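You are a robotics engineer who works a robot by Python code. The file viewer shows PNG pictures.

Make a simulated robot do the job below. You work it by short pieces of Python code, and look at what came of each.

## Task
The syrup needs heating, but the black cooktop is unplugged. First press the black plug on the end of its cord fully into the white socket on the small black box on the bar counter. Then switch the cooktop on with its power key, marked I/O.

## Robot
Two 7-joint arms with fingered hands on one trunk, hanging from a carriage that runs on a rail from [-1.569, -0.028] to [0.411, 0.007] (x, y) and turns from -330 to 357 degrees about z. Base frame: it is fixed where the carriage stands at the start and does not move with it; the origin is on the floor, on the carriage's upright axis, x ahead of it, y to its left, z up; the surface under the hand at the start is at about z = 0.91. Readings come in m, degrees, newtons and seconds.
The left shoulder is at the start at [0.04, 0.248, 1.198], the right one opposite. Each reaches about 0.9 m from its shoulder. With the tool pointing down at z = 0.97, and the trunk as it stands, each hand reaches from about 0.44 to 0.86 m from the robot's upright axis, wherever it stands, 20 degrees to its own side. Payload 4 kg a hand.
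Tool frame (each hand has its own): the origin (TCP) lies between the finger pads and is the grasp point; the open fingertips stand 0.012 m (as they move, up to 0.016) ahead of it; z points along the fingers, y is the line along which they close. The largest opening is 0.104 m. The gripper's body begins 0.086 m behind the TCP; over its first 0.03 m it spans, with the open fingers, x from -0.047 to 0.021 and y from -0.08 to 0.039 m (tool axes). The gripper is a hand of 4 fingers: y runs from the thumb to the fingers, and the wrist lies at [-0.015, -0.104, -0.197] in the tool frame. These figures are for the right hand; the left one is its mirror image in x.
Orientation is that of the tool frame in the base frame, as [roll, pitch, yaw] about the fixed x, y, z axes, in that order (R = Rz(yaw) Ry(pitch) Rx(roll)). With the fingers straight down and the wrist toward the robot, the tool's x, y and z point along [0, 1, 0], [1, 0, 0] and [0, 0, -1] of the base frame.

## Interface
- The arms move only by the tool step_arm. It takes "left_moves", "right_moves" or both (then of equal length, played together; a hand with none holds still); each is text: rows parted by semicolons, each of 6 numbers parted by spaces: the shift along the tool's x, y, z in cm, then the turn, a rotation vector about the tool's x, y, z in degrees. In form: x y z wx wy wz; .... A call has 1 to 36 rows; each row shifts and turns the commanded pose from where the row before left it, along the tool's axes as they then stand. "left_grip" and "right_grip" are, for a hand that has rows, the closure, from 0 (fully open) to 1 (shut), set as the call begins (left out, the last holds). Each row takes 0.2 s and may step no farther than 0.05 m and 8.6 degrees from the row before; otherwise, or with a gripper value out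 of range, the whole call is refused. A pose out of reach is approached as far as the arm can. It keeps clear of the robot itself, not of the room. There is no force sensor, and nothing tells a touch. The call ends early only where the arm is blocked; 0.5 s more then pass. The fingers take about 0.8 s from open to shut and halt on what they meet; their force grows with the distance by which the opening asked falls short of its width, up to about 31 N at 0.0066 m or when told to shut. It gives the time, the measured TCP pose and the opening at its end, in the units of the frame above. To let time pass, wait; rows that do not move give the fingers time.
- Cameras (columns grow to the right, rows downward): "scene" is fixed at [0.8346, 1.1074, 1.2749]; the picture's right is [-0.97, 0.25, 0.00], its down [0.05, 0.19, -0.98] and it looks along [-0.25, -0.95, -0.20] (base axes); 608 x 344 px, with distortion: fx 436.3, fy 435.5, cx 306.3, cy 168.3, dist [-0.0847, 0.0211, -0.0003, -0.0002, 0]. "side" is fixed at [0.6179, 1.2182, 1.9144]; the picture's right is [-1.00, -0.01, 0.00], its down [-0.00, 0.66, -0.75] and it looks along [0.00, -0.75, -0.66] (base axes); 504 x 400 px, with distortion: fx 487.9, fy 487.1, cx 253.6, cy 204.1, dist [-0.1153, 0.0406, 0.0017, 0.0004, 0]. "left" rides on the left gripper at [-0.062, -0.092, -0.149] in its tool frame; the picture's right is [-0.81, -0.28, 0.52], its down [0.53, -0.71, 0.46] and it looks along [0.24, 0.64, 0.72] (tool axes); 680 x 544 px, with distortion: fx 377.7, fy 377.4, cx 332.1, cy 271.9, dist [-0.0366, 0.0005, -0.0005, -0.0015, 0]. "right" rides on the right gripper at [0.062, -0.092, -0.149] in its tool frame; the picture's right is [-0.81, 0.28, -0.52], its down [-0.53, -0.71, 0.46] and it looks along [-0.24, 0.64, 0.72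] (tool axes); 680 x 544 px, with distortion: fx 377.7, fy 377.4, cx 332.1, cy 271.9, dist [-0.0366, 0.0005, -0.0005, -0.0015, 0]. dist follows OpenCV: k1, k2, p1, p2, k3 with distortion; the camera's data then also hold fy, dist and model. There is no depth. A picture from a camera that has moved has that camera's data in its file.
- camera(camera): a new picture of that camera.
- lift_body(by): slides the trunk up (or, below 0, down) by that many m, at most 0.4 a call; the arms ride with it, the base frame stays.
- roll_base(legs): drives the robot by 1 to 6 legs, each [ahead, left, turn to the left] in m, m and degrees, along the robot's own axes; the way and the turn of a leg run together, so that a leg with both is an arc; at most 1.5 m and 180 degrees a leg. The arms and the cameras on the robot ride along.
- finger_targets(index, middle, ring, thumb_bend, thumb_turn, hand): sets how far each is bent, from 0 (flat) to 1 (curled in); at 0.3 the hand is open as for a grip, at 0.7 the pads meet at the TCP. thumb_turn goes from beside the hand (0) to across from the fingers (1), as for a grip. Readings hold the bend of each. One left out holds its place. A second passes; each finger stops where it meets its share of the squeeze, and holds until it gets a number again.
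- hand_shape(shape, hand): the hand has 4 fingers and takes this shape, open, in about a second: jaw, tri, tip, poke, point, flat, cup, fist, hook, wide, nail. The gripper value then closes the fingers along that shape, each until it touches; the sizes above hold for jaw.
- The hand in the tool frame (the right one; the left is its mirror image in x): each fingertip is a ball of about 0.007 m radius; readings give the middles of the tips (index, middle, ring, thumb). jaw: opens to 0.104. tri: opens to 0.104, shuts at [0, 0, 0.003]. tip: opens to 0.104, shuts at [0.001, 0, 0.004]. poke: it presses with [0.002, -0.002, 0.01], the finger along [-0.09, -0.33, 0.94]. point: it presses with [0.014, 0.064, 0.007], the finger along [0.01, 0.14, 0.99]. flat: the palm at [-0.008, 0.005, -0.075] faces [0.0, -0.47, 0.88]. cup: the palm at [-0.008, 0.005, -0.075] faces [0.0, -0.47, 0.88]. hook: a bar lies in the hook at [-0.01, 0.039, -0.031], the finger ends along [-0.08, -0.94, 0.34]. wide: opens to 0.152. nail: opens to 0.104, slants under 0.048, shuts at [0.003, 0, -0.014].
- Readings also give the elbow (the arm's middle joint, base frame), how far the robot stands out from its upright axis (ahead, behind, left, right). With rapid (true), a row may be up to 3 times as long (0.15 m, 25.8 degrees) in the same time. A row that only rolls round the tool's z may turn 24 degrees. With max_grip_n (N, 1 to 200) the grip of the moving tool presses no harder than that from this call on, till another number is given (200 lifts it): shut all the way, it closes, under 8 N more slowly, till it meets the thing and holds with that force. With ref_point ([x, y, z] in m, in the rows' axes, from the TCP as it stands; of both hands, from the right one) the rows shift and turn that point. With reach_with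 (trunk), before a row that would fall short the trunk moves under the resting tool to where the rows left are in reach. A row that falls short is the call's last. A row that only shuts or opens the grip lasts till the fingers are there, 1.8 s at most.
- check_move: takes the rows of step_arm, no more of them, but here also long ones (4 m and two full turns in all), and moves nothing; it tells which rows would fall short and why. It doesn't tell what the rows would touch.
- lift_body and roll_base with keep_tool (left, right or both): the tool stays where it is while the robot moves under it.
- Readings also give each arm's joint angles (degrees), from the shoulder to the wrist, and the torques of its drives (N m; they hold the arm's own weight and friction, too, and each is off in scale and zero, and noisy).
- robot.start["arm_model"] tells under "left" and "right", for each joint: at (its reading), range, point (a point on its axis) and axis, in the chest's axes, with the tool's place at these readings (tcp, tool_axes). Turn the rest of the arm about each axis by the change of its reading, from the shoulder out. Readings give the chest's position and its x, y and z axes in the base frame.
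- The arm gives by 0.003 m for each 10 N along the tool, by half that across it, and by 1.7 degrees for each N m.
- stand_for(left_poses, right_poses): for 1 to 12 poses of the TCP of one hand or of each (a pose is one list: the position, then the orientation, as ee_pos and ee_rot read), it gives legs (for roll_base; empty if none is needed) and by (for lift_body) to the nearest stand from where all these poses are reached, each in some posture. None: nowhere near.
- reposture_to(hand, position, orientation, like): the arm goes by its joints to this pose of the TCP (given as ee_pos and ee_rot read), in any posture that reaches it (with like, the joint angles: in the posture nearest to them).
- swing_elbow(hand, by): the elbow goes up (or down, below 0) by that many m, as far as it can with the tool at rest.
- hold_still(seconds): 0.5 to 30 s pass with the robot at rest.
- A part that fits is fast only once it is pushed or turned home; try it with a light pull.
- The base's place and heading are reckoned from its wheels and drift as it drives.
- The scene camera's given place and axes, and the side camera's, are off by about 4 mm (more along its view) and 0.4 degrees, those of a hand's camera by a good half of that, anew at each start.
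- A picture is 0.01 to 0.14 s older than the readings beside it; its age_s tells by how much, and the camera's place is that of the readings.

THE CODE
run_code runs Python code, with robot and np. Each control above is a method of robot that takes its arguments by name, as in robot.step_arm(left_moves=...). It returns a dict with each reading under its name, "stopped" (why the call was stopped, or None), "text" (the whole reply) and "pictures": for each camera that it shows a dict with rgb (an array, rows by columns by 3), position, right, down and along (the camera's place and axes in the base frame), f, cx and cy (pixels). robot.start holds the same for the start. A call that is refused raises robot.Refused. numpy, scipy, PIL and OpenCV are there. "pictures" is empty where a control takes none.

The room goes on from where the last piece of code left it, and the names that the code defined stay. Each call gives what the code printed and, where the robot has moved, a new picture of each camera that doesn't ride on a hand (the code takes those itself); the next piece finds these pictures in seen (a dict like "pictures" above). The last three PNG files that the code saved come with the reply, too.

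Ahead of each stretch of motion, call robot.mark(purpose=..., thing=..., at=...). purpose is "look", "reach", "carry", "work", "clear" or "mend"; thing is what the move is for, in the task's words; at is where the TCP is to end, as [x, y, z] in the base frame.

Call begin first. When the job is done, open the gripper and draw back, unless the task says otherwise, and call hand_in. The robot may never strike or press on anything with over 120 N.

Request:
begin()

```text
The code runs in /workdir/runs/start0.
time_s: 0.0
left_ee_pos: [0.4556, 0.4452, 1.1581]
left_ee_rot: [179.9, 0.0, 90.0]
left_opening: 0.1037
left_shape: jaw
left_bend: [0.3, 0.3, 0.3, 0.3, 0.97]
left_fingertips: [[-0.0065, 0.0579, 0.0031], [0.011, 0.0586, 0.0038], [0.028, 0.06, 0.0001], [0.0004, -0.0592, 0.0017]]
left_joint angles: [8.3, 82.6, 22.5, 116.7, 81.3, -87.2, 23.6]
left_joint torques: [7.37, 14.15, 8.19, -0.92, -0.24, 0.62, 0.06]
left_elbow: [0.0709, 0.5697, 1.1711]
right_ee_pos: [0.6463, -0.0474, 1.1781]
right_ee_rot: [180.0, 0.0, 90.0]
right_opening: 0.1036
right_shape: jaw
right_bend: [0.3, 0.3, 0.3, 0.3, 0.97]
right_fingertips: [[0.006, 0.0581, 0.0039], [-0.0114, 0.0587, 0.004], [-0.0274, 0.0587, 0.0001], [0.0, -0.0589, 0.0018]]
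right_joint angles: [95.9, 19.4, -70.4, 78.2, -120.1, 91.4, -126.7]
right_joint torques: [20.62, -0.12, 7.85, -1.18, -0.64, -0.26, 0.08]
right_elbow: [0.3535, -0.3271, 1.2434]
trunk travel left (down, up): [-0.4, 0.363]
robot x, y, heading: [0.0023, -0.0021, -0.2]
stands out: [0.722, 0.094, 0.641, 0.408]
chest position: [0.0011, -0.0006, 1.1983]
chest axes: [[1.0, 0.0, 0.0], [0.0, 1.0, 0.0], [0.0, 0.0, 1.0]]
at 0 s; pictures: scene, side
```

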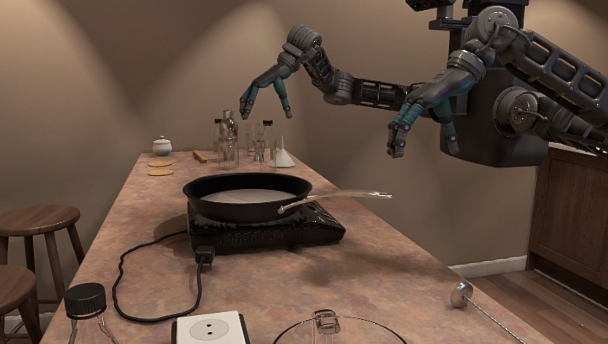

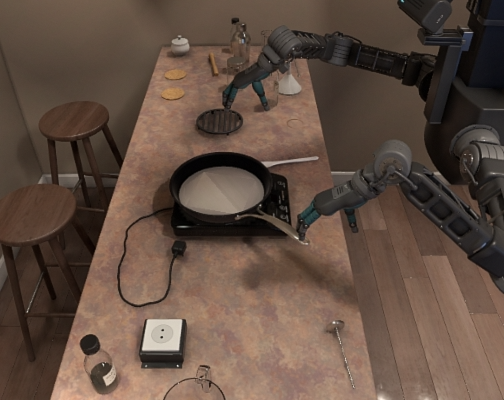

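```python
import numpy as np, cv2
from PIL import Image
print(robot.start.keys())
P={}
for c in ['scene','side','left','right']:
    r=robot.camera(camera=c)
    print(r.keys())
    p=r['pictures'][c]
    P[c]=p
    print(c,{k:(v if k!='rgb' else v.shape) for k,v in p.items()})
print(robot.start['arm_model'])
Image.fromarray(P['left']['rgb']).save('l.png')
Image.fromarray(P['right']['rgb']).save('r.png')
```

```text
dict_keys(['stopped', 'text', 'time_s', 'left_ee_pos', 'left_ee_rot', 'left_opening', 'left_shape', 'left_bend', 'left_fingertips', 'left_joint angles', 'left_joint torques', 'left_elbow', 'right_ee_pos', 'right_ee_rot', 'right_opening', 'right_shape', 'right_bend', 'right_fingertips', 'right_joint angles', 'right_joint torques', 'right_elbow', 'trunk travel left (down, up)', 'robot x, y, heading', 'stands out', 'chest position', 'chest axes', 'pictures', 'arm_model'])
dict_keys(['stopped', 'text', 'taken', 'pictures'])
scene {'position': array([0.8346, 1.1074, 1.2749]), 'right': array([-0.9678,  0.2518,  0.    ]), 'down': array([ 0.0504,  0.1935, -0.9798]), 'along': array([-0.2468, -0.9482, -0.2   ]), 'f': 436.3, 'cx': 306.3, 'cy': 168.3, 'fy': 435.5, 'dist': array([-0.0847,  0.0211, -0.0003, -0.0002,  0.    ]), 'model': 'radial', 'age_s': 0.047, 'rgb': (344, 608, 3)}
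dict_keys(['stopped', 'text', 'taken', 'pictures'])
side {'position': array([0.6179, 1.2182, 1.9144]), 'right': array([-1.    , -0.0051,  0.    ]), 'down': array([-0.0034,  0.6628, -0.7488]), 'along': array([ 0.0038, -0.7488, -0.6628]), 'f': 487.9, 'cx': 253.6, 'cy': 204.1, 'fy': 487.1, 'dist': array([-0.1153,  0.0406,  0.0017,  0.0004,  0.    ]), 'model': 'radial', 'age_s': 0.02, 'rgb': (400, 504, 3)}
dict_keys(['stopped', 'text', 'taken', 'pictures'])
left {'position': array([0.3642, 0.3826, 1.3069]), 'right': array([-0.2746, -0.8107, -0.517 ]), 'down': array([-0.7128,  0.5326, -0.4565]), 'along': array([ 0.6454,  0.2432, -0.7241]), 'f': 377.7, 'cx': 332.1, 'cy': 271.9, 'fy': 377.4, 'dist': array([-0.0366,  0.0005, -0.0005, -0.0015,  0.    ]), 'model': 'radial', 'age_s': 0.049, 'rgb': (544, 680, 3)}
dict_keys(['stopped', 'text', 'taken', 'pictures'])
right {'position': array([0.5547, 0.0143, 1.3258]), 'right': array([ 0.2745, -0.8103,  0.5176]), 'down': array([-0.7137, -0.5325, -0.4551]), 'along': array([ 0.6444, -0.2445, -0.7246]), 'f': 377.7, 'cx': 332.1, 'cy': 271.9, 'fy': 377.4, 'dist': array([-0.0366,  0.0005, -0.0005, -0.0015,  0.    ]), 'model': 'radial', 'age_s': 0.045, 'rgb': (544, 680, 3)}
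{'left': {'at': [8.3, 82.57, 22.5, 116.66, 81.29, -87.24, 23.64], 'range': [[-66.0, 170.0], [-23.0, 147.0], [-147.0, 147.0], [2.0, 144.0], [-164.0, 164.0], [-115.0, 115.0], [-172.0, 172.0]], 'point': [[0.04, 0.1765, 0.0], [0.04, 0.2483, 0.0], [0.0418, 0.3448, -0.0124], [0.0725, 0.5715, -0.0259], [0.1703, 0.5544, 0.0353], [0.3519, 0.4586, 0.1577], [0.385, 0.4586, 0.1138]], 'axis': [[0.0, -1.0, 0.0], [0.9895, 0.0, 0.1443], [-0.0187, -0.9916, 0.128], [0.5109, -0.1195, -0.8513], [-0.7597, 0.4007, -0.5121], [-0.3203, -0.916, -0.2416], [-0.6019, -0.0001, 0.7986]], 'slides': [False, False, False, False, False, False, False], 'tcp': [0.4564, 0.4437, -0.0396], 'tool_axes': [[0.0001, 1.0, 0.0002], [1.0, -0.0001, 0.0001], [0.0001, 0.0002, -1.0]]}, 'right': {'at': [95.93, 19.39, -70.35, 78.24, -120.14, 91.4, -126.67], 'range': [[-66.0, 170.0], [-23.0, 147.0], [-147.0, 147.0], [2.0, 144.0], [-164.0, 164.0], [-115.0, 115.0], [-172.0, 172.0]], 'point': [[0.04, -0.1765, 0.0], [0.04, -0.2483, 0.0], [0.1313, -0.2806, 0.0095], [0.3529, -0.3287, 0.0429], [0.4314, -0.2541, 0.0862], [0.5418, -0.0624, 0.1768], [0.5748, -0.0623, 0.1328]], 'axis': [[0.0, -1.0, 0.0], [0.1034, 0.0, -0.9946], [0.9382, -0.3321, 0.0975], [-0.2084, -0.3172, 0.9252], [0.4618, 0.802, 0.3789], [-0.641, 0.597, -0.4824], [0.6016, 0.0005, -0.7988]], 'slides': [False, False, False, False, False, False, False], 'tcp': [0.6461, -0.0473, -0.0205], 'tool_axes': [[-0.0005, 1.0, 0.0002], [1.0, 0.0005, -0.0003], [-0.0003, 0.0002, -1.0]]}}
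at 0 s; pictures: l.png, r.png
```

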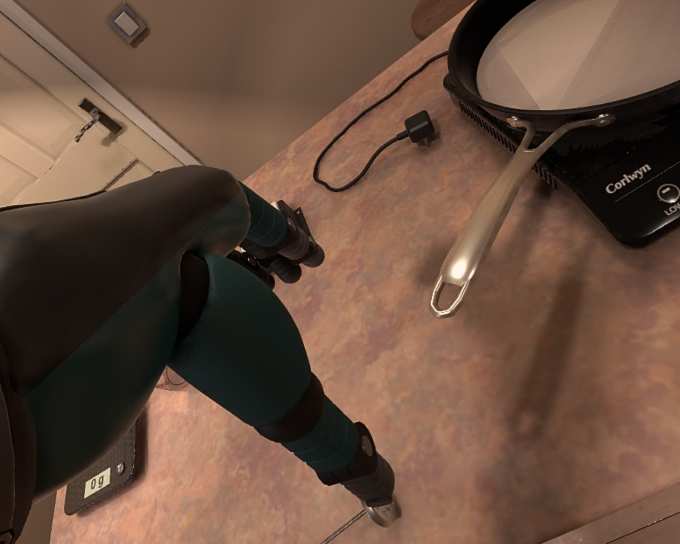

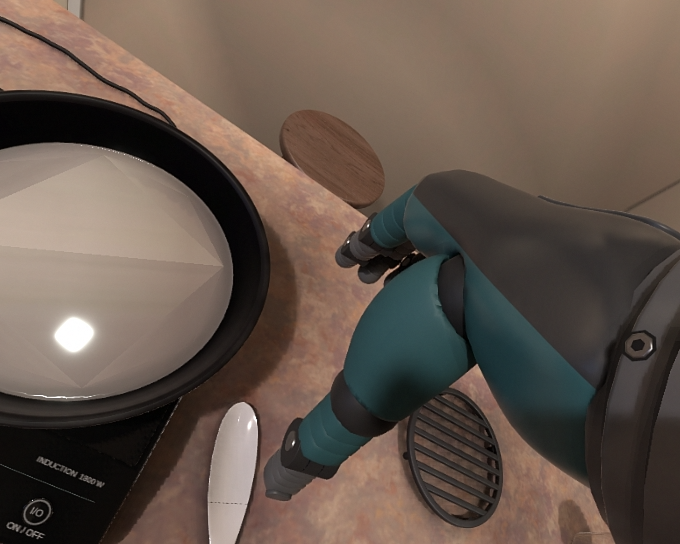

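```python
from scipy.spatial.transform import Rotation as Rot
def crop(p,x0,y0,x1,y1,s,name,gain=1.0,gamma=1.0,grid=None):
    im=p['rgb'][y0:y1,x0:x1].astype(np.float32)/255
    im=np.clip(im*gain,0,1)**gamma
    im=(im*255).astype(np.uint8)
    im=cv2.resize(im,None,fx=s,fy=s,interpolation=cv2.INTER_CUBIC)
    if grid:
        for x in range((x0//grid+1)*grid,x1,grid):
            X=int((x-x0+0.5)*s); cv2.line(im,(X,0),(X,8),(255,255,0),1); cv2.putText(im,str(x),(X-12,20),cv2.FONT_HERSHEY_SIMPLEX,0.4,(255,255,0),1)
        for y in range((y0//grid+1)*grid,y1,grid):
            Y=int((y-y0+0.5)*s); cv2.line(im,(0,Y),(8,Y),(255,255,0),1); cv2.putText(im,str(y),(10,Y+4),cv2.FONT_HERSHEY_SIMPLEX,0.4,(255,255,0),1)
    if name: Image.fromarray(im).save(name)
    return im
def K(p): return np.array([[p['f'],0,p['cx']],[0,p['fy'],p['cy']],[0,0,1]])
def ray(p,u,v):
    n=cv2.undistortPoints(np.array([[[u,v]]],float),K(p),np.array(p['dist'],float))[0,0]
    d=p['right']*n[0]+p['down']*n[1]+p['along']
    return np.array(p['position']),d/np.linalg.norm(d)
def onz(p,u,v,z):
    o,d=ray(p,u,v); return o+d*(z-o[2])/d[2]
def proj(p,X):
    X=np.atleast_2d(np.array(X,float))-p['position']
    Xc=np.stack([X@p['right'],X@p['down'],X@p['along']],1)
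    uv,_=cv2.projectPoints(Xc,np.zeros(3),np.zeros(3),K(p),np.array(p['dist'],float))
    return uv[:,0,:].squeeze()
def tri(obs):
    A=np.zeros((3,3));b=np.zeros(3)
    rs=[ray(*o) for o in obs]
    for o,d in rs:
        M=np.eye(3)-np.outer(d,d);A+=M;b+=M@o
    X=np.linalg.solve(A,b)
    return X,[float(np.linalg.norm(np.cross(X-o,d))) for o,d in rs]
np.set_printoptions(precision=4,suppress=True)
crop(P['left'],380,85,460,165,10,'a.png',gamma=0.6,grid=10)
crop(P['side'],120,220,220,380,6,'b.png',gamma=0.7,grid=10)
crop(P['scene'],150,230,270,344,8,'c.png',gamma=0.7,grid=10)
```

```text
at 0 s; pictures: a.png, b.png, c.png
```

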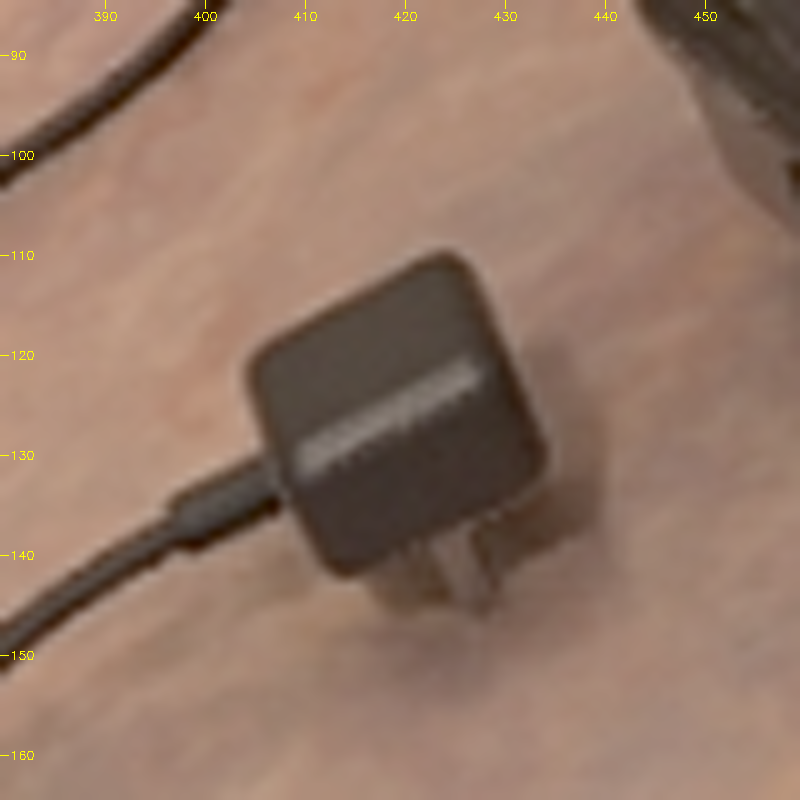

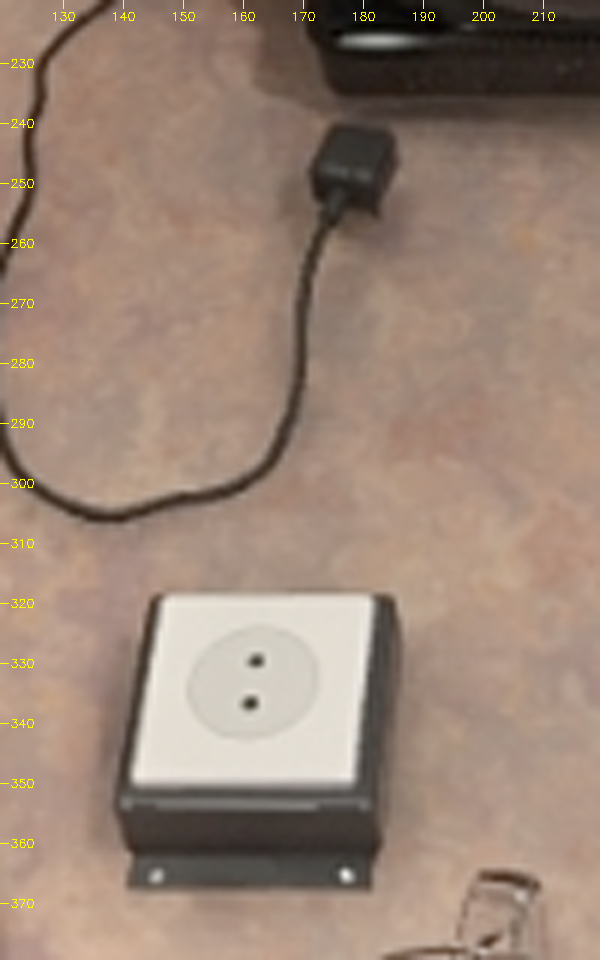

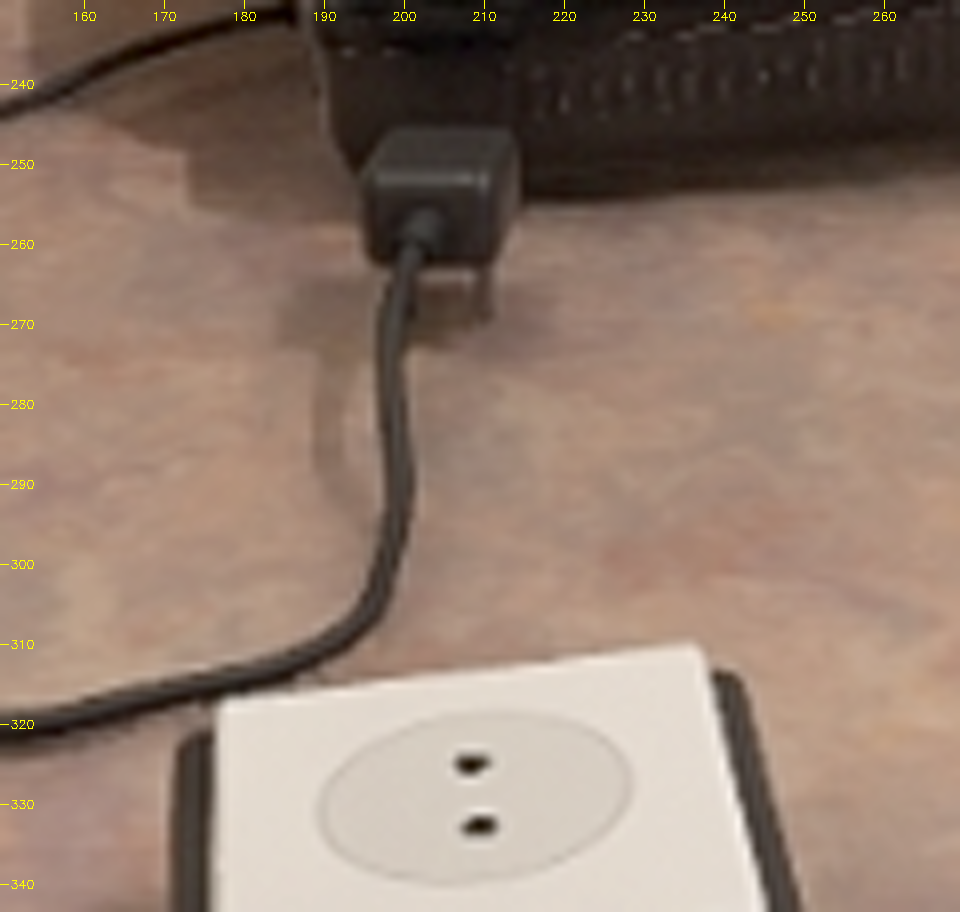

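```python
S,D,L,R_=P['scene'],P['side'],P['left'],P['right']
def darkc(p,u,v,r=3):
    g=p['rgb'].astype(float).mean(2)
    u0,v0=int(round(u)),int(round(v))
    w=g[v0-r:v0+r+1,u0-r:u0+r+1]
    bg=np.percentile(w,80)
    m=np.clip(bg-w-8,0,None)
    ys,xs=np.mgrid[v0-r:v0+r+1,u0-r:u0+r+1]
    return (m*xs).sum()/m.sum(),(m*ys).sum()/m.sum()
h1s=darkc(S,208,325);h2s=darkc(S,209,332);h1d=darkc(D,162,329.5);h2d=darkc(D,161,336.5)
print(h1s,h2s,h1d,h2d)
H1=tri([(S,*h1s),(D,*h1d)]);H2=tri([(S,*h2s),(D,*h2d)])
print(H1,H2,H2[0]-H1[0])
# plate corners
print('c1',tri([(S,176.7,316.7),(D,146.3,318.5)]))
print('c2',tri([(S,236.7,310),(D,181.5,318.7)]))
# plug
print('pin tip',tri([(S,210,269.5),(L,427.5,145.5),(D,182,255.5)]))
print('cord root',tri([(S,202.5,257),(L,407,132.3),(D,175.8,251.8)]))
print('top centre',tri([(S,205,248.3),(L,416,120.5),(D,178.5,244)]))
print('relief end',tri([(S,201,261),(L,397.5,137),(D,174.5,256.5)]))
crop(D,165,232,195,262,28,'a.png',gamma=0.55,grid=5)
crop(S,188,238,222,276,24,'b.png',gamma=0.55,grid=5)
crop(D,240,160,320,250,10,'c.png',gamma=0.6,grid=10)
```

```text
(np.float64(208.49219330855018), np.float64(325.00713754646836)) (np.float64(209.5200477326969), np.float64(332.8486873508353)) (np.float64(162.20260829063812), np.float64(329.68444340940846)) (np.float64(161.19250972762646), np.float64(336.78258754863816))
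(array([0.8309, 0.5785, 0.9597]), [0.0010305082409866446, 0.0010305082409865565]) (array([0.8305, 0.5978, 0.9598]), [0.0010943191565819452, 0.0010943191565822364]) [-0.0004  0.0193  0.0002]
c1 (array([0.8726, 0.5484, 0.9602]), [0.0012186645643398931, 0.0012186645643396416])
c2 (array([0.7902, 0.5462, 0.9583]), [0.000645999341577758, 0.0006459993415777266])
pin tip (array([0.8197, 0.3036, 0.9146]), [0.0014978465788283218, 0.0008483177917505049, 0.0016216987409275946])
cord root (array([0.8319, 0.3195, 0.9475]), [0.0012684843940633005, 0.0008913256568147484, 0.0018108634801818299])
top centre (array([0.8261, 0.3017, 0.9587]), [0.0007512993912353459, 0.0011060440757314968, 0.0010009483407081615])
relief end (array([0.8348, 0.3347, 0.9467]), [0.0007254978090201449, 0.002141967347692727, 0.002459912967443811])
at 0 s; pictures: a.png, b.png, c.png
```

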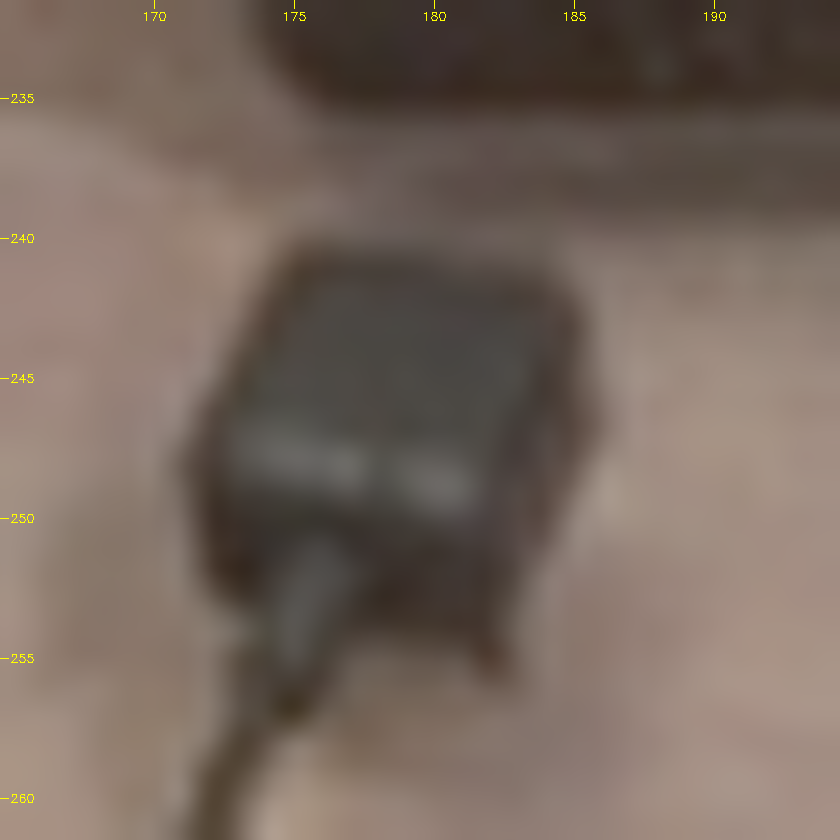

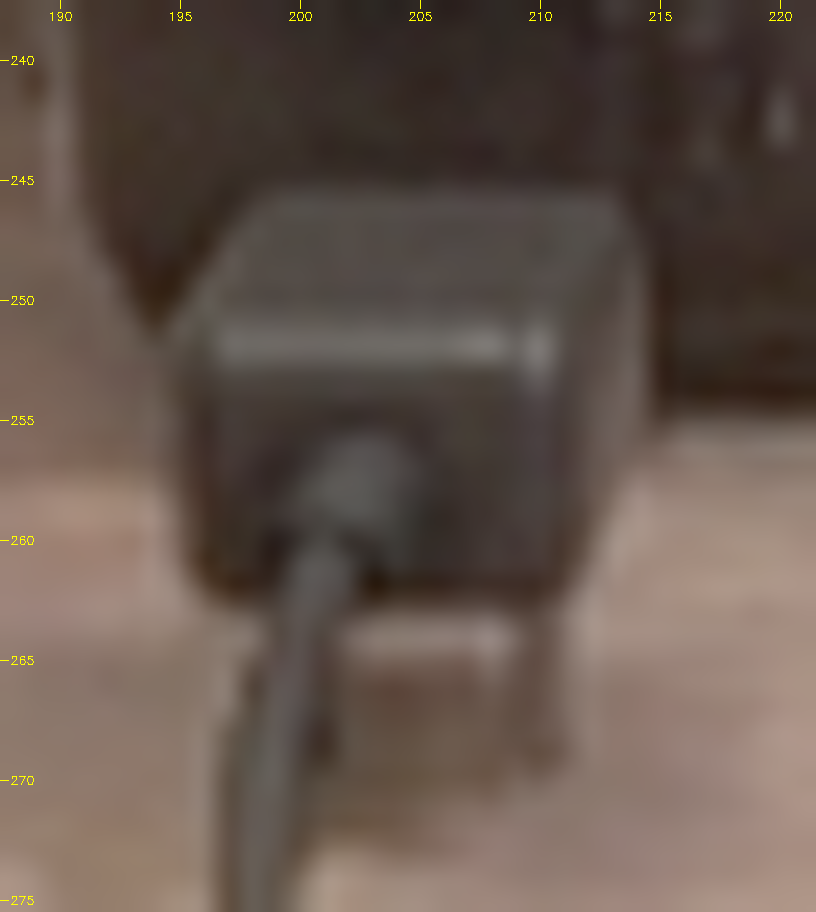

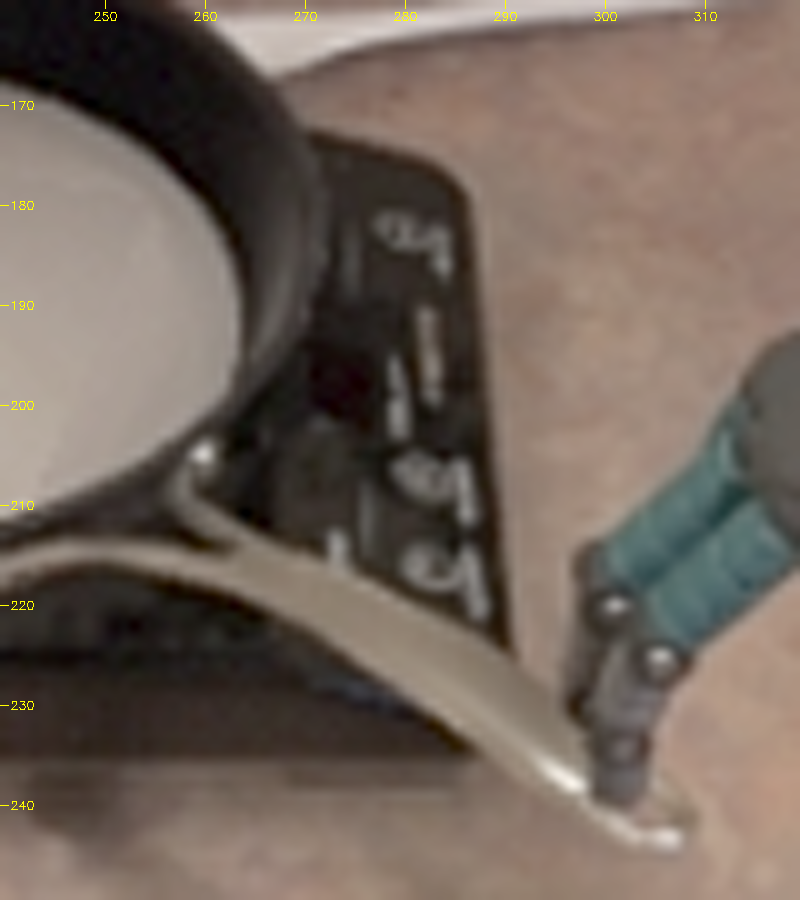

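```python
print('key',tri([(D,279.7,182.8),(R_,36.5,512)]))
print('minus',tri([(D,282.5,216.3),(L,669,192)]))
print('handle end',tri([(D,308,242),(L,442,316),(S,391,196)]))
for nm,uv in dict(edge1=(375,399),edge2=(305,47),far1=(52,399),far2=(162,46),spoon=(335,327),spoonend=(354,388),bottle=(103,385),lid=(203,385),cookL=(175,235),cookR=(290,235),cordroot=(172,208)).items():
    print(nm,onz(D,*uv,0.912))
print('bottle top',tri([(D,90,343),(S,85,293)]))
print('lid top',tri([(D,204,367),(S,324,312)]))
print('funnel',tri([(D,289,65),(S,282,137)]))
print('shaker',tri([(D,243,25),(S,229,111)]))
g=[0.828,0.302,0.947,180,0,78]; pl=[0.8307,0.588,0.975,180,0,1.2]
print(robot.stand_for(left_poses=[g,pl,[0.828,0.302,1.05,180,0,78],[0.8307,0.588,1.08,180,0,1.2]])['text'])
print(robot.stand_for(left_poses=[g])['text'])
print(robot.stand_for(left_poses=[g,[0.8307,0.588,0.975,180,0,181.2]])['text'])
crop(R_,0,420,160,544,6,'a.png',gamma=0.7,grid=10)
crop(S,400,0,608,220,4,'b.png',gamma=0.6,grid=20)
```

```text
key (array([0.5419, 0.03  , 0.9523]), [0.00028905865849918343, 0.00028905865849898144])
minus (array([0.5398, 0.1823, 0.9515]), [0.0008468622185639411, 0.0008468622185638353])
handle end (array([0.4899, 0.3995, 1.0661]), [0.001775043635603658, 0.0012071819090555141, 0.0007392439240432324])
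edge1 [0.3571 0.7228 0.912 ]
edge2 [ 0.3734 -1.1009  0.912 ]
far1 [1.0616 0.7315 0.912 ]
far2 [ 1.091  -1.1155  0.912 ]
spoon [0.4236 0.5358 0.912 ]
spoonend [0.3994 0.6964 0.912 ]
bottle [0.9555 0.6945 0.912 ]
lid [0.7324 0.6896 0.912 ]
cookL [0.851  0.2223 0.912 ]
cookR [0.5176 0.2203 0.912 ]
cordroot [0.8751 0.1051 0.912 ]
bottle top (array([0.9463, 0.6904, 1.0758]), [0.000467037022463325, 0.00046703702246325506])
lid top (array([0.717 , 0.7212, 1.0432]), [0.0016711950910544358, 0.0016711950910543632])
funnel (array([ 0.4863, -0.6135,  1.0458]), [0.0019895266613914188, 0.001989526661391525])
shaker (array([ 0.6776, -0.8008,  1.1411]), [0.004872043262866753, 0.0048720432628668615])
legs: [[0.3749, 0.0068, 0.0], [0.0, 0.0, -15.0]]
by: 0.0
legs: [[0.1567, 0.0028, 0.0]]
by: 0.0
legs: [[0.2904, 0.0053, 0.0]]
by: 0.0
at 0 s; pictures: scene, side, a.png, b.png
```

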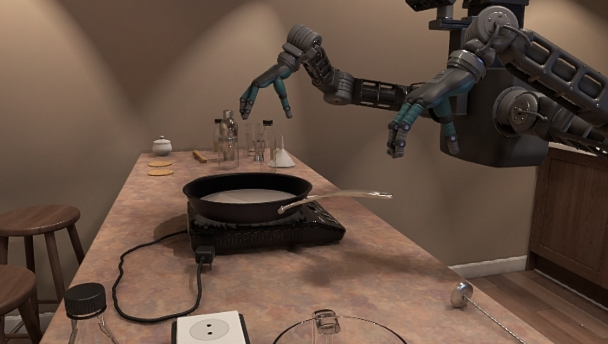

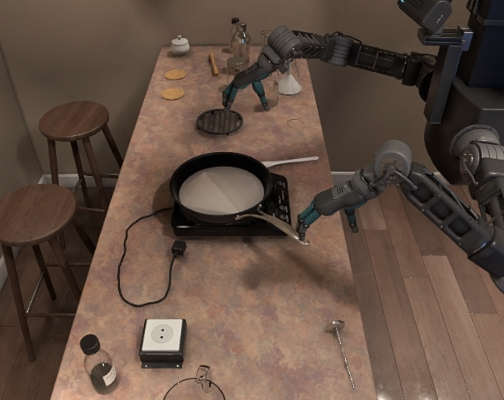

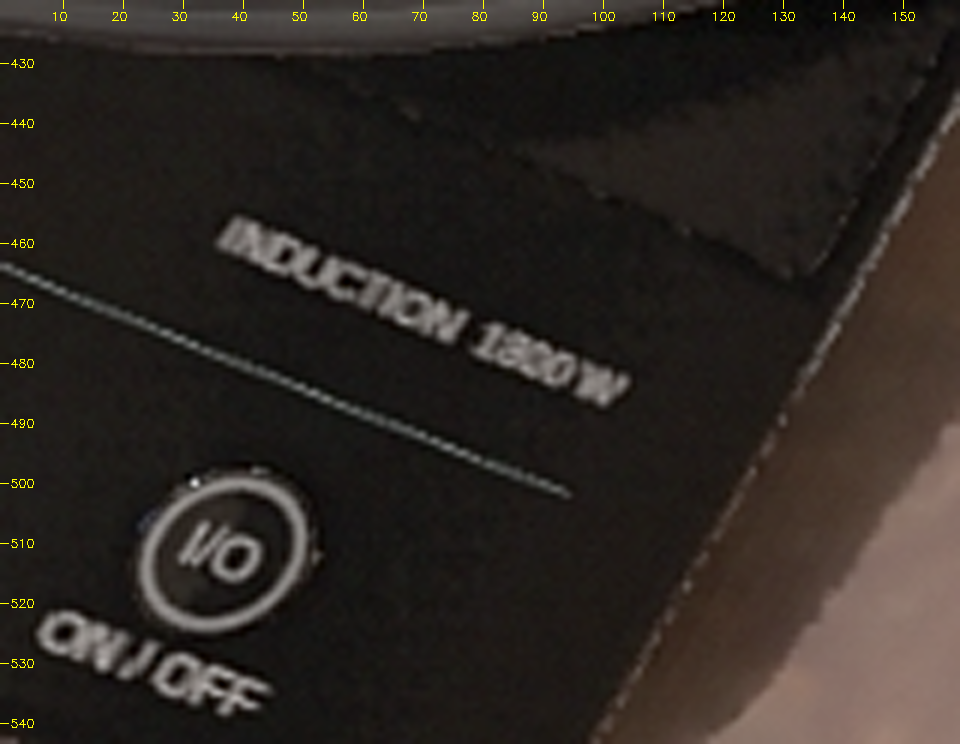

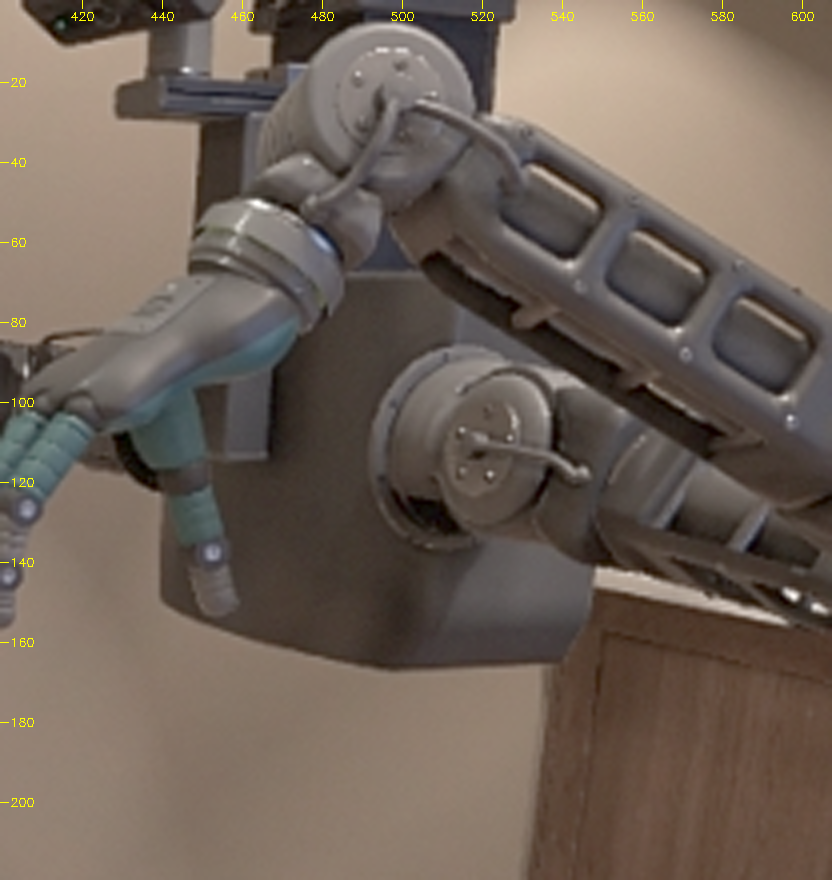

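```python
from scipy.optimize import least_squares
AM=robot.start['arm_model']
def fk(hand,q):
    m=AM[hand]; Rm=np.eye(3); t=np.zeros(3); pts=[]
    for i in range(7):
        a=np.array(m['axis'][i]);a/=np.linalg.norm(a);p=np.array(m['point'][i])
        pts.append(Rm@p+t)
        Ri=Rot.from_rotvec(a*np.radians(q[i]-m['at'][i])).as_matrix()
        ti=p-Ri@p
        t=Rm@ti+t; Rm=Rm@Ri
    return Rm@np.array(m['tcp'])+t, Rm@np.array(m['tool_axes']).T, np.array(pts)
def E(r): return Rot.from_euler('xyz',r,degrees=True).as_matrix()
def ik(hand,pos,Rt,base,q0,w=0.002):
    bx,by,bh,bz=base
    Rb=E([0,0,bh]); c=np.array([bx,by,bz])
    pos_c=Rb.T@(np.array(pos)-c); Rc=Rb.T@Rt
    rg=np.array(AM[hand]['range'])
    def f(q):
        p,Rm,_=fk(hand,q)
        return np.r_[(p-pos_c)*100,Rot.from_matrix(Rm@Rc.T).as_rotvec()*20,w*(q-q0)]
    s=least_squares(f,np.clip(q0,rg[:,0]+1,rg[:,1]-1),bounds=(rg[:,0],rg[:,1]))
    p,Rm,pts=fk(hand,s.x)
    return s.x,np.linalg.norm(p-pos_c),(pts@Rb.T+c)
q0=np.array(AM['left']['at'])
for base in [(0.3,0.005,0,1.198),(0.35,0.006,0,1.198),(0.40,0.007,0,1.198),(0.375,0.007,-15,1.198),(0.40,0.007,-15,1.198),(0.40,0.007,0,1.3),(0.40,0.007,-10,1.3),(0.40,0.007,0,1.4),(0.40,0.007,-15,1.4)]:
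    q=q0
    print(base)
    for pos,yaw in [([0.828,0.302,1.08],78),([0.828,0.302,0.947],78),([0.83,0.45,1.03],40),([0.8307,0.588,1.03],1),([0.8307,0.588,0.972],1)]:
        q,e,pts=ik('left',pos,E([180,0,yaw]),base,q)
        print('   ',q.round(0),round(e,4),'elbow',pts[3].round(2))
crop(D,60,320,260,400,5,'a.png',gamma=0.8,grid=10)
crop(S,260,270,540,344,4,'b.png',gamma=0.8,grid=20)
cord=[(172,208),(160,209),(145,215),(132,224),(126,232),(124,248),(119,268),(119,288),(125,301),(137,305),(152,302),(164,297),(169,283),(170,265),(175,254)]
cp=np.array([onz(D,*c,0.916) for c in cord]);print(cp, np.linalg.norm(np.diff(cp,axis=0),axis=1).sum())
```

```text
(0.3, 0.005, 0, 1.198)
    [-30. 116.  34. 117.  89. -49.  37.] 0.0 elbow [0.44 0.54 1.32]
    [-47. 116.  32. 118.  66. -37.  52.] 0.0 elbow [0.47 0.54 1.29]
    [-52. 102.  51.  90. 124. -61. -48.] 0.0 elbow [0.42 0.57 1.24]
    [ -66.  128.   30.   34.  164.  -99. -118.] 0.0024 elbow [0.54 0.5  1.26]
    [ -66.  125.   27.   43.  164.  -89. -120.] 0.0081 elbow [0.53 0.51 1.25]
(0.35, 0.006, 0, 1.198)
    [-20. 108.  28. 127.  85. -55.  39.] 0.0 elbow [0.45 0.56 1.29]
    [-39. 108.  25. 128.  61. -42.  54.] 0.0 elbow [0.48 0.56 1.27]
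    [-31.  91.  35. 101. 116. -65. -43.] 0.0 elbow [0.42 0.58 1.21]
    [ -60.  112.   46.   53.  143.  -97. -108.] 0.0 elbow [0.52 0.55 1.25]
    [ -66.  112.   44.   53.  146.  -91. -113.] 0.0 elbow [0.53 0.55 1.24]
(0.4, 0.007, 0, 1.198)
    [ 24.  71.  -3. 136.  71. -88.  34.] 0.0 elbow [0.51 0.56 1.11]
    [ -5.  66.   1. 137.  52. -73.  32.] 0.0 elbow [0.46 0.55 1.07]
    [  2.  59.  26. 110.  91. -94. -36.] 0.0 elbow [0.47 0.54 1.05]
    [ -41.  102.   34.   68.  137.  -96. -104.] 0.0 elbow [0.51 0.57 1.24]
    [ -48.  102.   32.   68.  140.  -89. -109.] 0.0 elbow [0.52 0.57 1.24]
(0.375, 0.007, -15, 1.198)
    [ -10.   56.   44.  141.   67. -103.   26.] 0.0 elbow [0.54 0.51 1.03]
    [-29.  41.  37. 143.  48. -85.  17.] 0.0 elbow [0.45 0.48 0.98]
    [ -17.   48.   59.  113.   86. -106.  -38.] 0.0 elbow [0.51 0.5  1.  ]
    [ -35.   73.   60.   71.  107. -115.  -94.] 0.0 elbow [0.53 0.55 1.13]
    [ -36.   71.   54.   71.  107. -109.  -99.] 0.0 elbow [0.53 0.55 1.12]
(0.4, 0.007, -15, 1.198)
    [ -10.   53.   47.  144.   69. -107.   26.] 0.0037 elbow [0.56 0.5  1.02]
    [-29.  37.  39. 144.  50. -88.  13.] 0.0076 elbow [0.46 0.46 0.97]
    [ -18.   45.   63.  117.   87. -109.  -38.] 0.0 elbow [0.52 0.49 0.99]
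    [ -45.   70.   69.   76.  109. -115.  -94.] 0.0 elbow [0.53 0.55 1.13]
    [ -46.   67.   62.   76.  108. -109.  -98.] 0.0 elbow [0.52 0.55 1.12]
(0.4, 0.007, 0, 1.3)
    [ -1.  70.   2. 138.  57. -74.  34.] 0.0 elbow [0.47 0.56 1.19]
    [-11.  62.  -8. 131.  38. -61.  31.] 0.0 elbow [0.44 0.54 1.14]
    [-10.  55.  24. 109.  86. -83. -44.] 0.0 elbow [0.44 0.53 1.12]
    [  24.   59.    4.   66.   89. -114.  -99.] 0.0 elbow [0.53 0.54 1.16]
    [  21.   57.    2.   63.   86. -109. -105.] 0.0 elbow [0.53 0.53 1.15]
(0.4, 0.007, -10, 1.3)
    [-25.  51.  34. 144.  54. -86.  23.] 0.002 elbow [0.47 0.51 1.11]
    [-35.  42.  20. 137.  36. -67.  18.] 0.0 elbow [0.41 0.49 1.09]
    [-26.  44.  48. 114.  84. -90. -47.] 0.0 elbow [0.45 0.5  1.1 ]
    [ -13.   64.   37.   73.   96. -112.  -99.] 0.0 elbow [0.53 0.54 1.17]
    [ -12.   61.   31.   70.   93. -107. -105.] 0.0 elbow [0.53 0.53 1.16]
(0.4, 0.007, 0, 1.4)
    [-11.  62.  -4. 133.  42. -66.  30.] 0.0 elbow [0.44 0.54 1.24]
    [-13.  51. -15. 119.  28. -52.  25.] 0.0 elbow [0.42 0.5  1.19]
    [-13.  51.  16. 102.  82. -73. -53.] 0.0 elbow [0.42 0.51 1.2 ]
    [  21.   55.    0.   59.   84. -106. -109.] 0.0 elbow [0.54 0.52 1.24]
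    [  23.   51.   -3.   50.   81. -101. -116.] 0.0 elbow [0.55 0.51 1.22]
(0.4, 0.007, -15, 1.4)
    [-43.  38.  34. 143.  41. -70.  17.] 0.0 elbow [0.41 0.48 1.2 ]
    [-42.  31.  18. 127.  28. -52.  11.] 0.0 elbow [0.4  0.45 1.18]
    [-37.  36.  48. 109.  82. -79. -57.] 0.0 elbow [0.43 0.47 1.19]
    [ -24.   58.   40.   68.   93. -103. -110.] 0.0 elbow [0.54 0.52 1.25]
    [ -18.   56.   32.   61.   90.  -99. -116.] 0.0 elbow [0.55 0.51 1.23]
[[0.8741 0.1095 0.916 ]
 [0.9105 0.1143 0.916 ]
 [0.9523 0.1416 0.916 ]
 [0.9847 0.1812 0.916 ]
 [0.996  0.2151 0.916 ]
 [0.9889 0.2793 0.916 ]
 [0.9876 0.3539 0.916 ]
 [0.9733 0.4227 0.916 ]
 [0.9492 0.4644 0.916 ]
 [0.9161 0.4764 0.916 ]
 [0.8793 0.4664 0.916 ]
 [0.8509 0.4501 0.916 ]
 [0.844  0.404  0.916 ]
 [0.8495 0.3413 0.916 ]
 [0.8409 0.3007 0.916 ]] 0.6883712736726907
at 0 s; pictures: a.png, b.png
```

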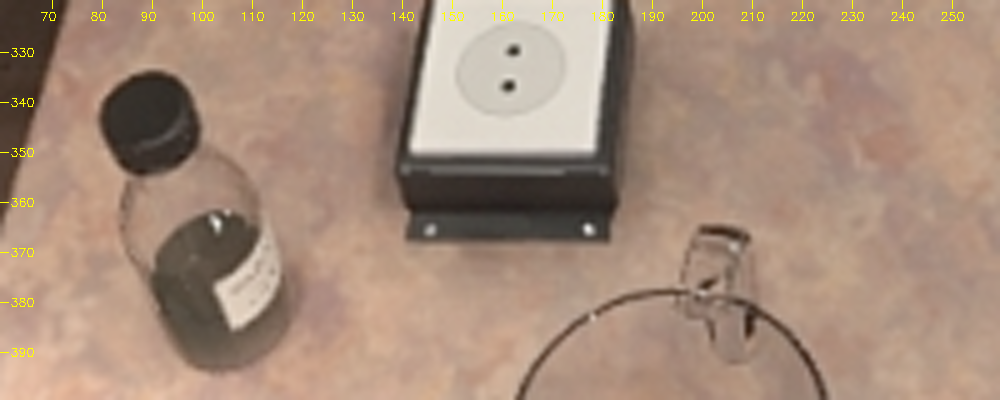

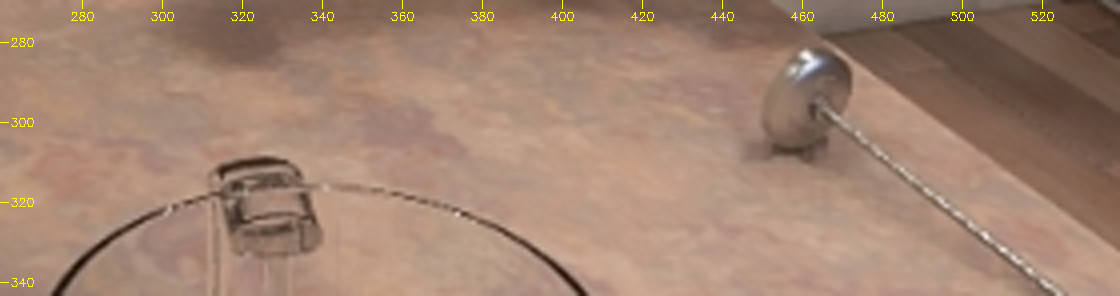

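```python
rg=np.array(AM['left']['range'])
def ikm(hand,pos,Rt,base,q0):
    bx,by,bh,bz=base
    Rb=E([0,0,bh]); c=np.array([bx,by,bz])
    pos_c=Rb.T@(np.array(pos)-c); Rc=Rb.T@Rt
    mid=rg.mean(1);hw=(rg[:,1]-rg[:,0])/2
    def f(q):
        p,Rm,_=fk(hand,q)
        return np.r_[(p-pos_c)*300,Rot.from_matrix(Rm@Rc.T).as_rotvec()*60,0.5*((q-mid)/hw)**4]
    s=least_squares(f,np.clip(q0,rg[:,0]+1,rg[:,1]-1),bounds=(rg[:,0],rg[:,1]))
    p,Rm,pts=fk(hand,s.x)
    return s.x,np.linalg.norm(p-pos_c),(pts@Rb.T+c)
for base in [(0.37,0.006,0,1.32),(0.40,0.007,0,1.32),(0.40,0.007,0,1.36),(0.40,0.007,8,1.33),(0.40,0.007,-5,1.33)]:
    q=q0
    print(base)
    for pos,yaw in [([0.828,0.302,1.05],78),([0.828,0.302,0.947],78),([0.83,0.45,1.03],40),([0.8307,0.588,1.02],1),([0.8307,0.588,0.96],1)]:
        q,e,pts=ikm('left',pos,E([180,0,yaw]),base,q)
        print('   ',q.round(0),round(e,4),'margin',np.minimum(q-rg[:,0],rg[:,1]-q).min().round(0),'elbow',pts[3].round(2))
print('rim',tri([(D,197,377.3),(S,333,316.3)]))
# plug silhouette fit
def box_pts(a,b,h,r,n=6):
    th=np.linspace(0,np.pi/2,n);pts=[]
    for sx in(-1,1):
        for sy in(-1,1):
            for sz in(-1,1):
                for t in th:
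                    for s in th:
                        pts.append([sx*(a/2-r+r*np.cos(t)*np.cos(s)),sy*(b/2-r+r*np.sin(t)*np.cos(s)),sz*(h/2-r+r*np.sin(s))])
    return np.array(pts)
def sd_hull(uv,pts):
    hull=cv2.convexHull(uv.astype(np.float32))
    return np.array([cv2.pointPolygonTest(hull,(float(x),float(y)),True) for x,y in pts])
def c2(x0,y0,s,pts): return [(x0+x/s-0.5,y0+y/s-0.5) for x,y in pts]
silL=c2(380,85,10,[(246,365),(270,337),(340,298),(415,258),(445,250),(470,268),(505,340),(540,420),(550,455),(535,487),(480,515),(400,557),(345,578),(318,555),(295,505),(258,420)])
silS=c2(188,238,24,[(270,190),(430,188),(605,188),(640,225),(652,330),(648,430),(610,530),(575,600),(450,608),(220,607),(188,560),(175,450),(168,340),(215,260)])
silD=c2(165,232,28,[(300,243),(420,252),(540,268),(585,310),(600,420),(560,520),(420,635),(225,600),(190,520),(182,460),(235,340)])
def resid(x):
    c=x[:3];Rm=E([0,0,x[3]]);B=box_pts(*x[4:8])@Rm.T+c
    return np.r_[sd_hull(proj(L,B),silL),sd_hull(proj(S,B)+x[8:10],silS),sd_hull(proj(D,B)+x[10:12],silD),x[8:12]*0.3]
s=least_squares(resid,[0.828,0.302,0.946,-12,0.032,0.038,0.026,0.004,0,0,0,0],x_scale=[.001]*3+[1]+[.001]*4+[1]*4,diff_step=None,jac=lambda x:np.array([(resid(x+d)-resid(x-d))/(2*d.sum()) for d in np.diag([2e-4]*3+[.3]+[2e-4]*4+[.1]*4)]).T)
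print(s.x,np.abs(s.fun).mean())
```

```text
(0.37, 0.006, 0, 1.32)
    [ 43.  83. -54. 131.  54. -56.  43.] 0.0 margin 13.0 elbow [0.47 0.57 1.28]
    [ 25.  75. -50. 124.  38. -49.  46.] 0.0 margin 20.0 elbow [0.47 0.56 1.23]
    [ 47.  91. -61. 102. 117. -49. -53.] 0.0 margin 42.0 elbow [0.44 0.58 1.32]
    [  62.   73.  -68.   56.  121.  -93. -109.] 0.0 margin 22.0 elbow [0.52 0.56 1.27]
    [  51.   68.  -59.   50.  117.  -91. -113.] 0.0 margin 24.0 elbow [0.53 0.54 1.24]
(0.4, 0.007, 0, 1.32)
    [ 33.  88. -47. 136.  52. -54.  47.] 0.0 margin 8.0 elbow [0.48 0.58 1.3 ]
    [ 19.  80. -49. 129.  34. -47.  51.] 0.0 margin 15.0 elbow [0.49 0.57 1.25]
    [ 62.  96. -78. 108. 118. -47. -53.] 0.0 margin 36.0 elbow [0.44 0.58 1.33]
    [  51.   79.  -58.   65.  122.  -91. -107.] 0.0 margin 24.0 elbow [0.52 0.57 1.28]
    [  39.   73.  -49.   60.  118.  -89. -111.] 0.0 margin 26.0 elbow [0.53 0.56 1.24]
(0.4, 0.007, 0, 1.36)
    [ 27.  85. -48. 134.  45. -51.  49.] 0.0 margin 10.0 elbow [0.48 0.58 1.33]
    [ 16.  76. -49. 124.  29. -45.  52.] 0.0 margin 20.0 elbow [0.49 0.56 1.27]
    [ 53.  94. -75. 106. 119. -42. -57.] 0.0 margin 38.0 elbow [0.45 0.58 1.36]
    [  42.   75.  -51.   62.  119.  -90. -110.] 0.0 margin 25.0 elbow [0.52 0.56 1.29]
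    [  36.   69.  -46.   55.  115.  -88. -115.] 0.0 margin 27.0 elbow [0.54 0.55 1.26]
(0.4, 0.007, 8, 1.33)
    [ 51.  73. -63. 130.  51. -59.  41.] 0.0 margin 14.0 elbow [0.46 0.57 1.26]
    [ 30.  66. -56. 122.  37. -52.  40.] 0.0 margin 22.0 elbow [0.46 0.56 1.21]
    [ 16.  71. -19. 102.  97. -64. -46.] 0.0 margin 42.0 elbow [0.42 0.57 1.23]
    [  68.   64.  -74.   55.  120.  -93. -109.] 0.0 margin 22.0 elbow [0.52 0.56 1.27]
    [  59.   59.  -67.   49.  116.  -91. -114.] 0.0 margin 24.0 elbow [0.54 0.54 1.24]
(0.4, 0.007, -5, 1.33)
    [-24.  58.  17. 139.  46. -72.  28.] 0.0 margin 5.0 elbow [0.45 0.53 1.17]
    [-25.  42.   8. 131.  32. -65.  16.] 0.0 margin 13.0 elbow [0.41 0.48 1.1 ]
    [-27.  54.  36. 110.  88. -78. -47.] 0.0 margin 34.0 elbow [0.43 0.53 1.16]
    [   2.   83.  -11.   68.  122.  -90. -109.] 0.0 margin 25.0 elbow [0.52 0.57 1.29]
    [   9.   77.  -20.   63.  118.  -88. -112.] 0.0 margin 27.0 elbow [0.53 0.56 1.25]
rim (array([0.723 , 0.7568, 1.0617]), [0.0058415433560424475, 0.005841543356042438])
[  0.8274   0.3003   0.9476 -11.9894   0.0334   0.0348   0.0256   0.0055
   0.542    0.4412  -0.0767   1.164 ] 0.13444185660527927
at 0 s; pictures: none, as the robot has not moved
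```

```python
def show(r,h='left'):
    print('stopped',r['stopped'],'t',r['time_s'])
    for k in ['ee_pos','ee_rot','opening','joint angles','joint torques','elbow','fingertips','bend']:
        print('  ',k,r[h+'_'+k])
    print('  base',r['robot x, y, heading'],'chest',r['chest position'])
robot.mark(purpose='reach',thing='black plug',at=[0.836,0.452,1.158])
r=robot.lift_body(by=0.14,keep_tool='both'); show(r); show(r,'right')
if r['stopped'] is None:
    r=robot.roll_base(legs=[[0.38,0.007,0]]); show(r); show(r,'right')
    print(r['text'][:400])
L1=robot.camera(camera='left')['pictures']['left']
Image.fromarray(L1['rgb']).save('l.png')
```

```text
stopped None t 2.8
   ee_pos [0.4558, 0.4453, 1.1577]
   ee_rot [179.9, 0.0, 90.0]
   opening 0.1037
   joint angles [-7.5, 62.3, 26.2, 123.1, 61.9, -83.6, 18.2]
   joint torques [7.14, 13.96, 7.86, 1.69, -0.12, 0.55, 0.11]
   elbow [0.0477, 0.5393, 1.1917]
   fingertips [[-0.0065, 0.0579, 0.0031], [0.011, 0.0586, 0.0038], [0.028, 0.06, 0.0001], [0.0004, -0.0592, 0.0017]]
   bend [0.3, 0.3, 0.3, 0.3, 0.97]
  base [0.0023, -0.0021, -0.2] chest [-0.0005, 0.0004, 1.3363]
stopped None t 2.8
   ee_pos [0.6463, -0.0474, 1.1779]
   ee_rot [180.0, 0.0, 90.0]
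   opening 0.1036
   joint angles [84.3, 23.6, -76.5, 86.1, -128.2, 82.2, -119.7]
   joint torques [20.68, -1.0, 8.71, -0.62, -0.7, -0.12, 0.06]
   elbow [0.3506, -0.3469, 1.312]
   fingertips [[0.006, 0.0581, 0.0039], [-0.0114, 0.0587, 0.004], [-0.0274, 0.0587, 0.0001], [0.0, -0.0589, 0.0018]]
   bend [0.3, 0.3, 0.3, 0.3, 0.97]
  base [0.0023, -0.0021, -0.2] chest [-0.0005, 0.0004, 1.3363]
stopped None t 5.4
   ee_pos [0.8355, 0.4519, 1.1601]
   ee_rot [180.0, 0.0, 90.2]
   opening 0.1037
   joint angles [-7.5, 62.4, 26.3, 123.1, 61.9, -83.6, 18.3]
   joint torques [6.68, 13.34, 7.65, 1.69, -0.16, 0.64, 0.06]
   elbow [0.4276, 0.5495, 1.1915]
   fingertips [[-0.0065, 0.0579, 0.0031], [0.011, 0.0586, 0.0038], [0.028, 0.06, 0.0001], [0.0004, -0.0592, 0.0017]]
   bend [0.3, 0.3, 0.3, 0.3, 0.97]
  base [0.381, 0.0077, 0.1] chest [0.3797, 0.0075, 1.3357]
stopped None t 5.4
   ee_pos [1.0248, -0.0382, 1.1767]
   ee_rot [180.0, -0.1, 90.2]
   opening 0.1036
   joint angles [84.3, 23.6, -76.5, 86.1, -128.2, 82.2, -119.7]
   joint torques [19.91, 0.07, 8.52, -0.39, -0.63, -0.25, 0.04]
   elbow [0.7278, -0.3431, 1.3125]
   fingertips [[0.006, 0.0581, 0.0039], [-0.0114, 0.0587, 0.004], [-0.0274, 0.0587, 0.0001], [0.0, -0.0589, 0.0018]]
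   bend [0.3, 0.3, 0.3, 0.3, 0.97]
  base [0.381, 0.0077, 0.1] chest [0.3797, 0.0075, 1.3357]
time_s: 5.4
left_ee_pos: [0.8355, 0.4519, 1.1601]
left_ee_rot: [180.0, 0.0, 90.2]
left_opening: 0.1037
left_shape: jaw
left_bend: [0.3, 0.3, 0.3, 0.3, 0.97]
left_fingertips: [[-0.0065, 0.0579, 0.0031], [0.011, 0.0586, 0.0038], [0.028, 0.06, 0.0001], [0.0004, -0.0592, 0.0017]]
left_joint angles: [-7.5, 62.4, 26.3, 123.1, 61.9, -83.6, 18.3]
left_joint torques: [6.68, 13.34, 7.65, 1.69, -0.16, 0.64,
at 5 s; pictures: scene, side, l.png
```

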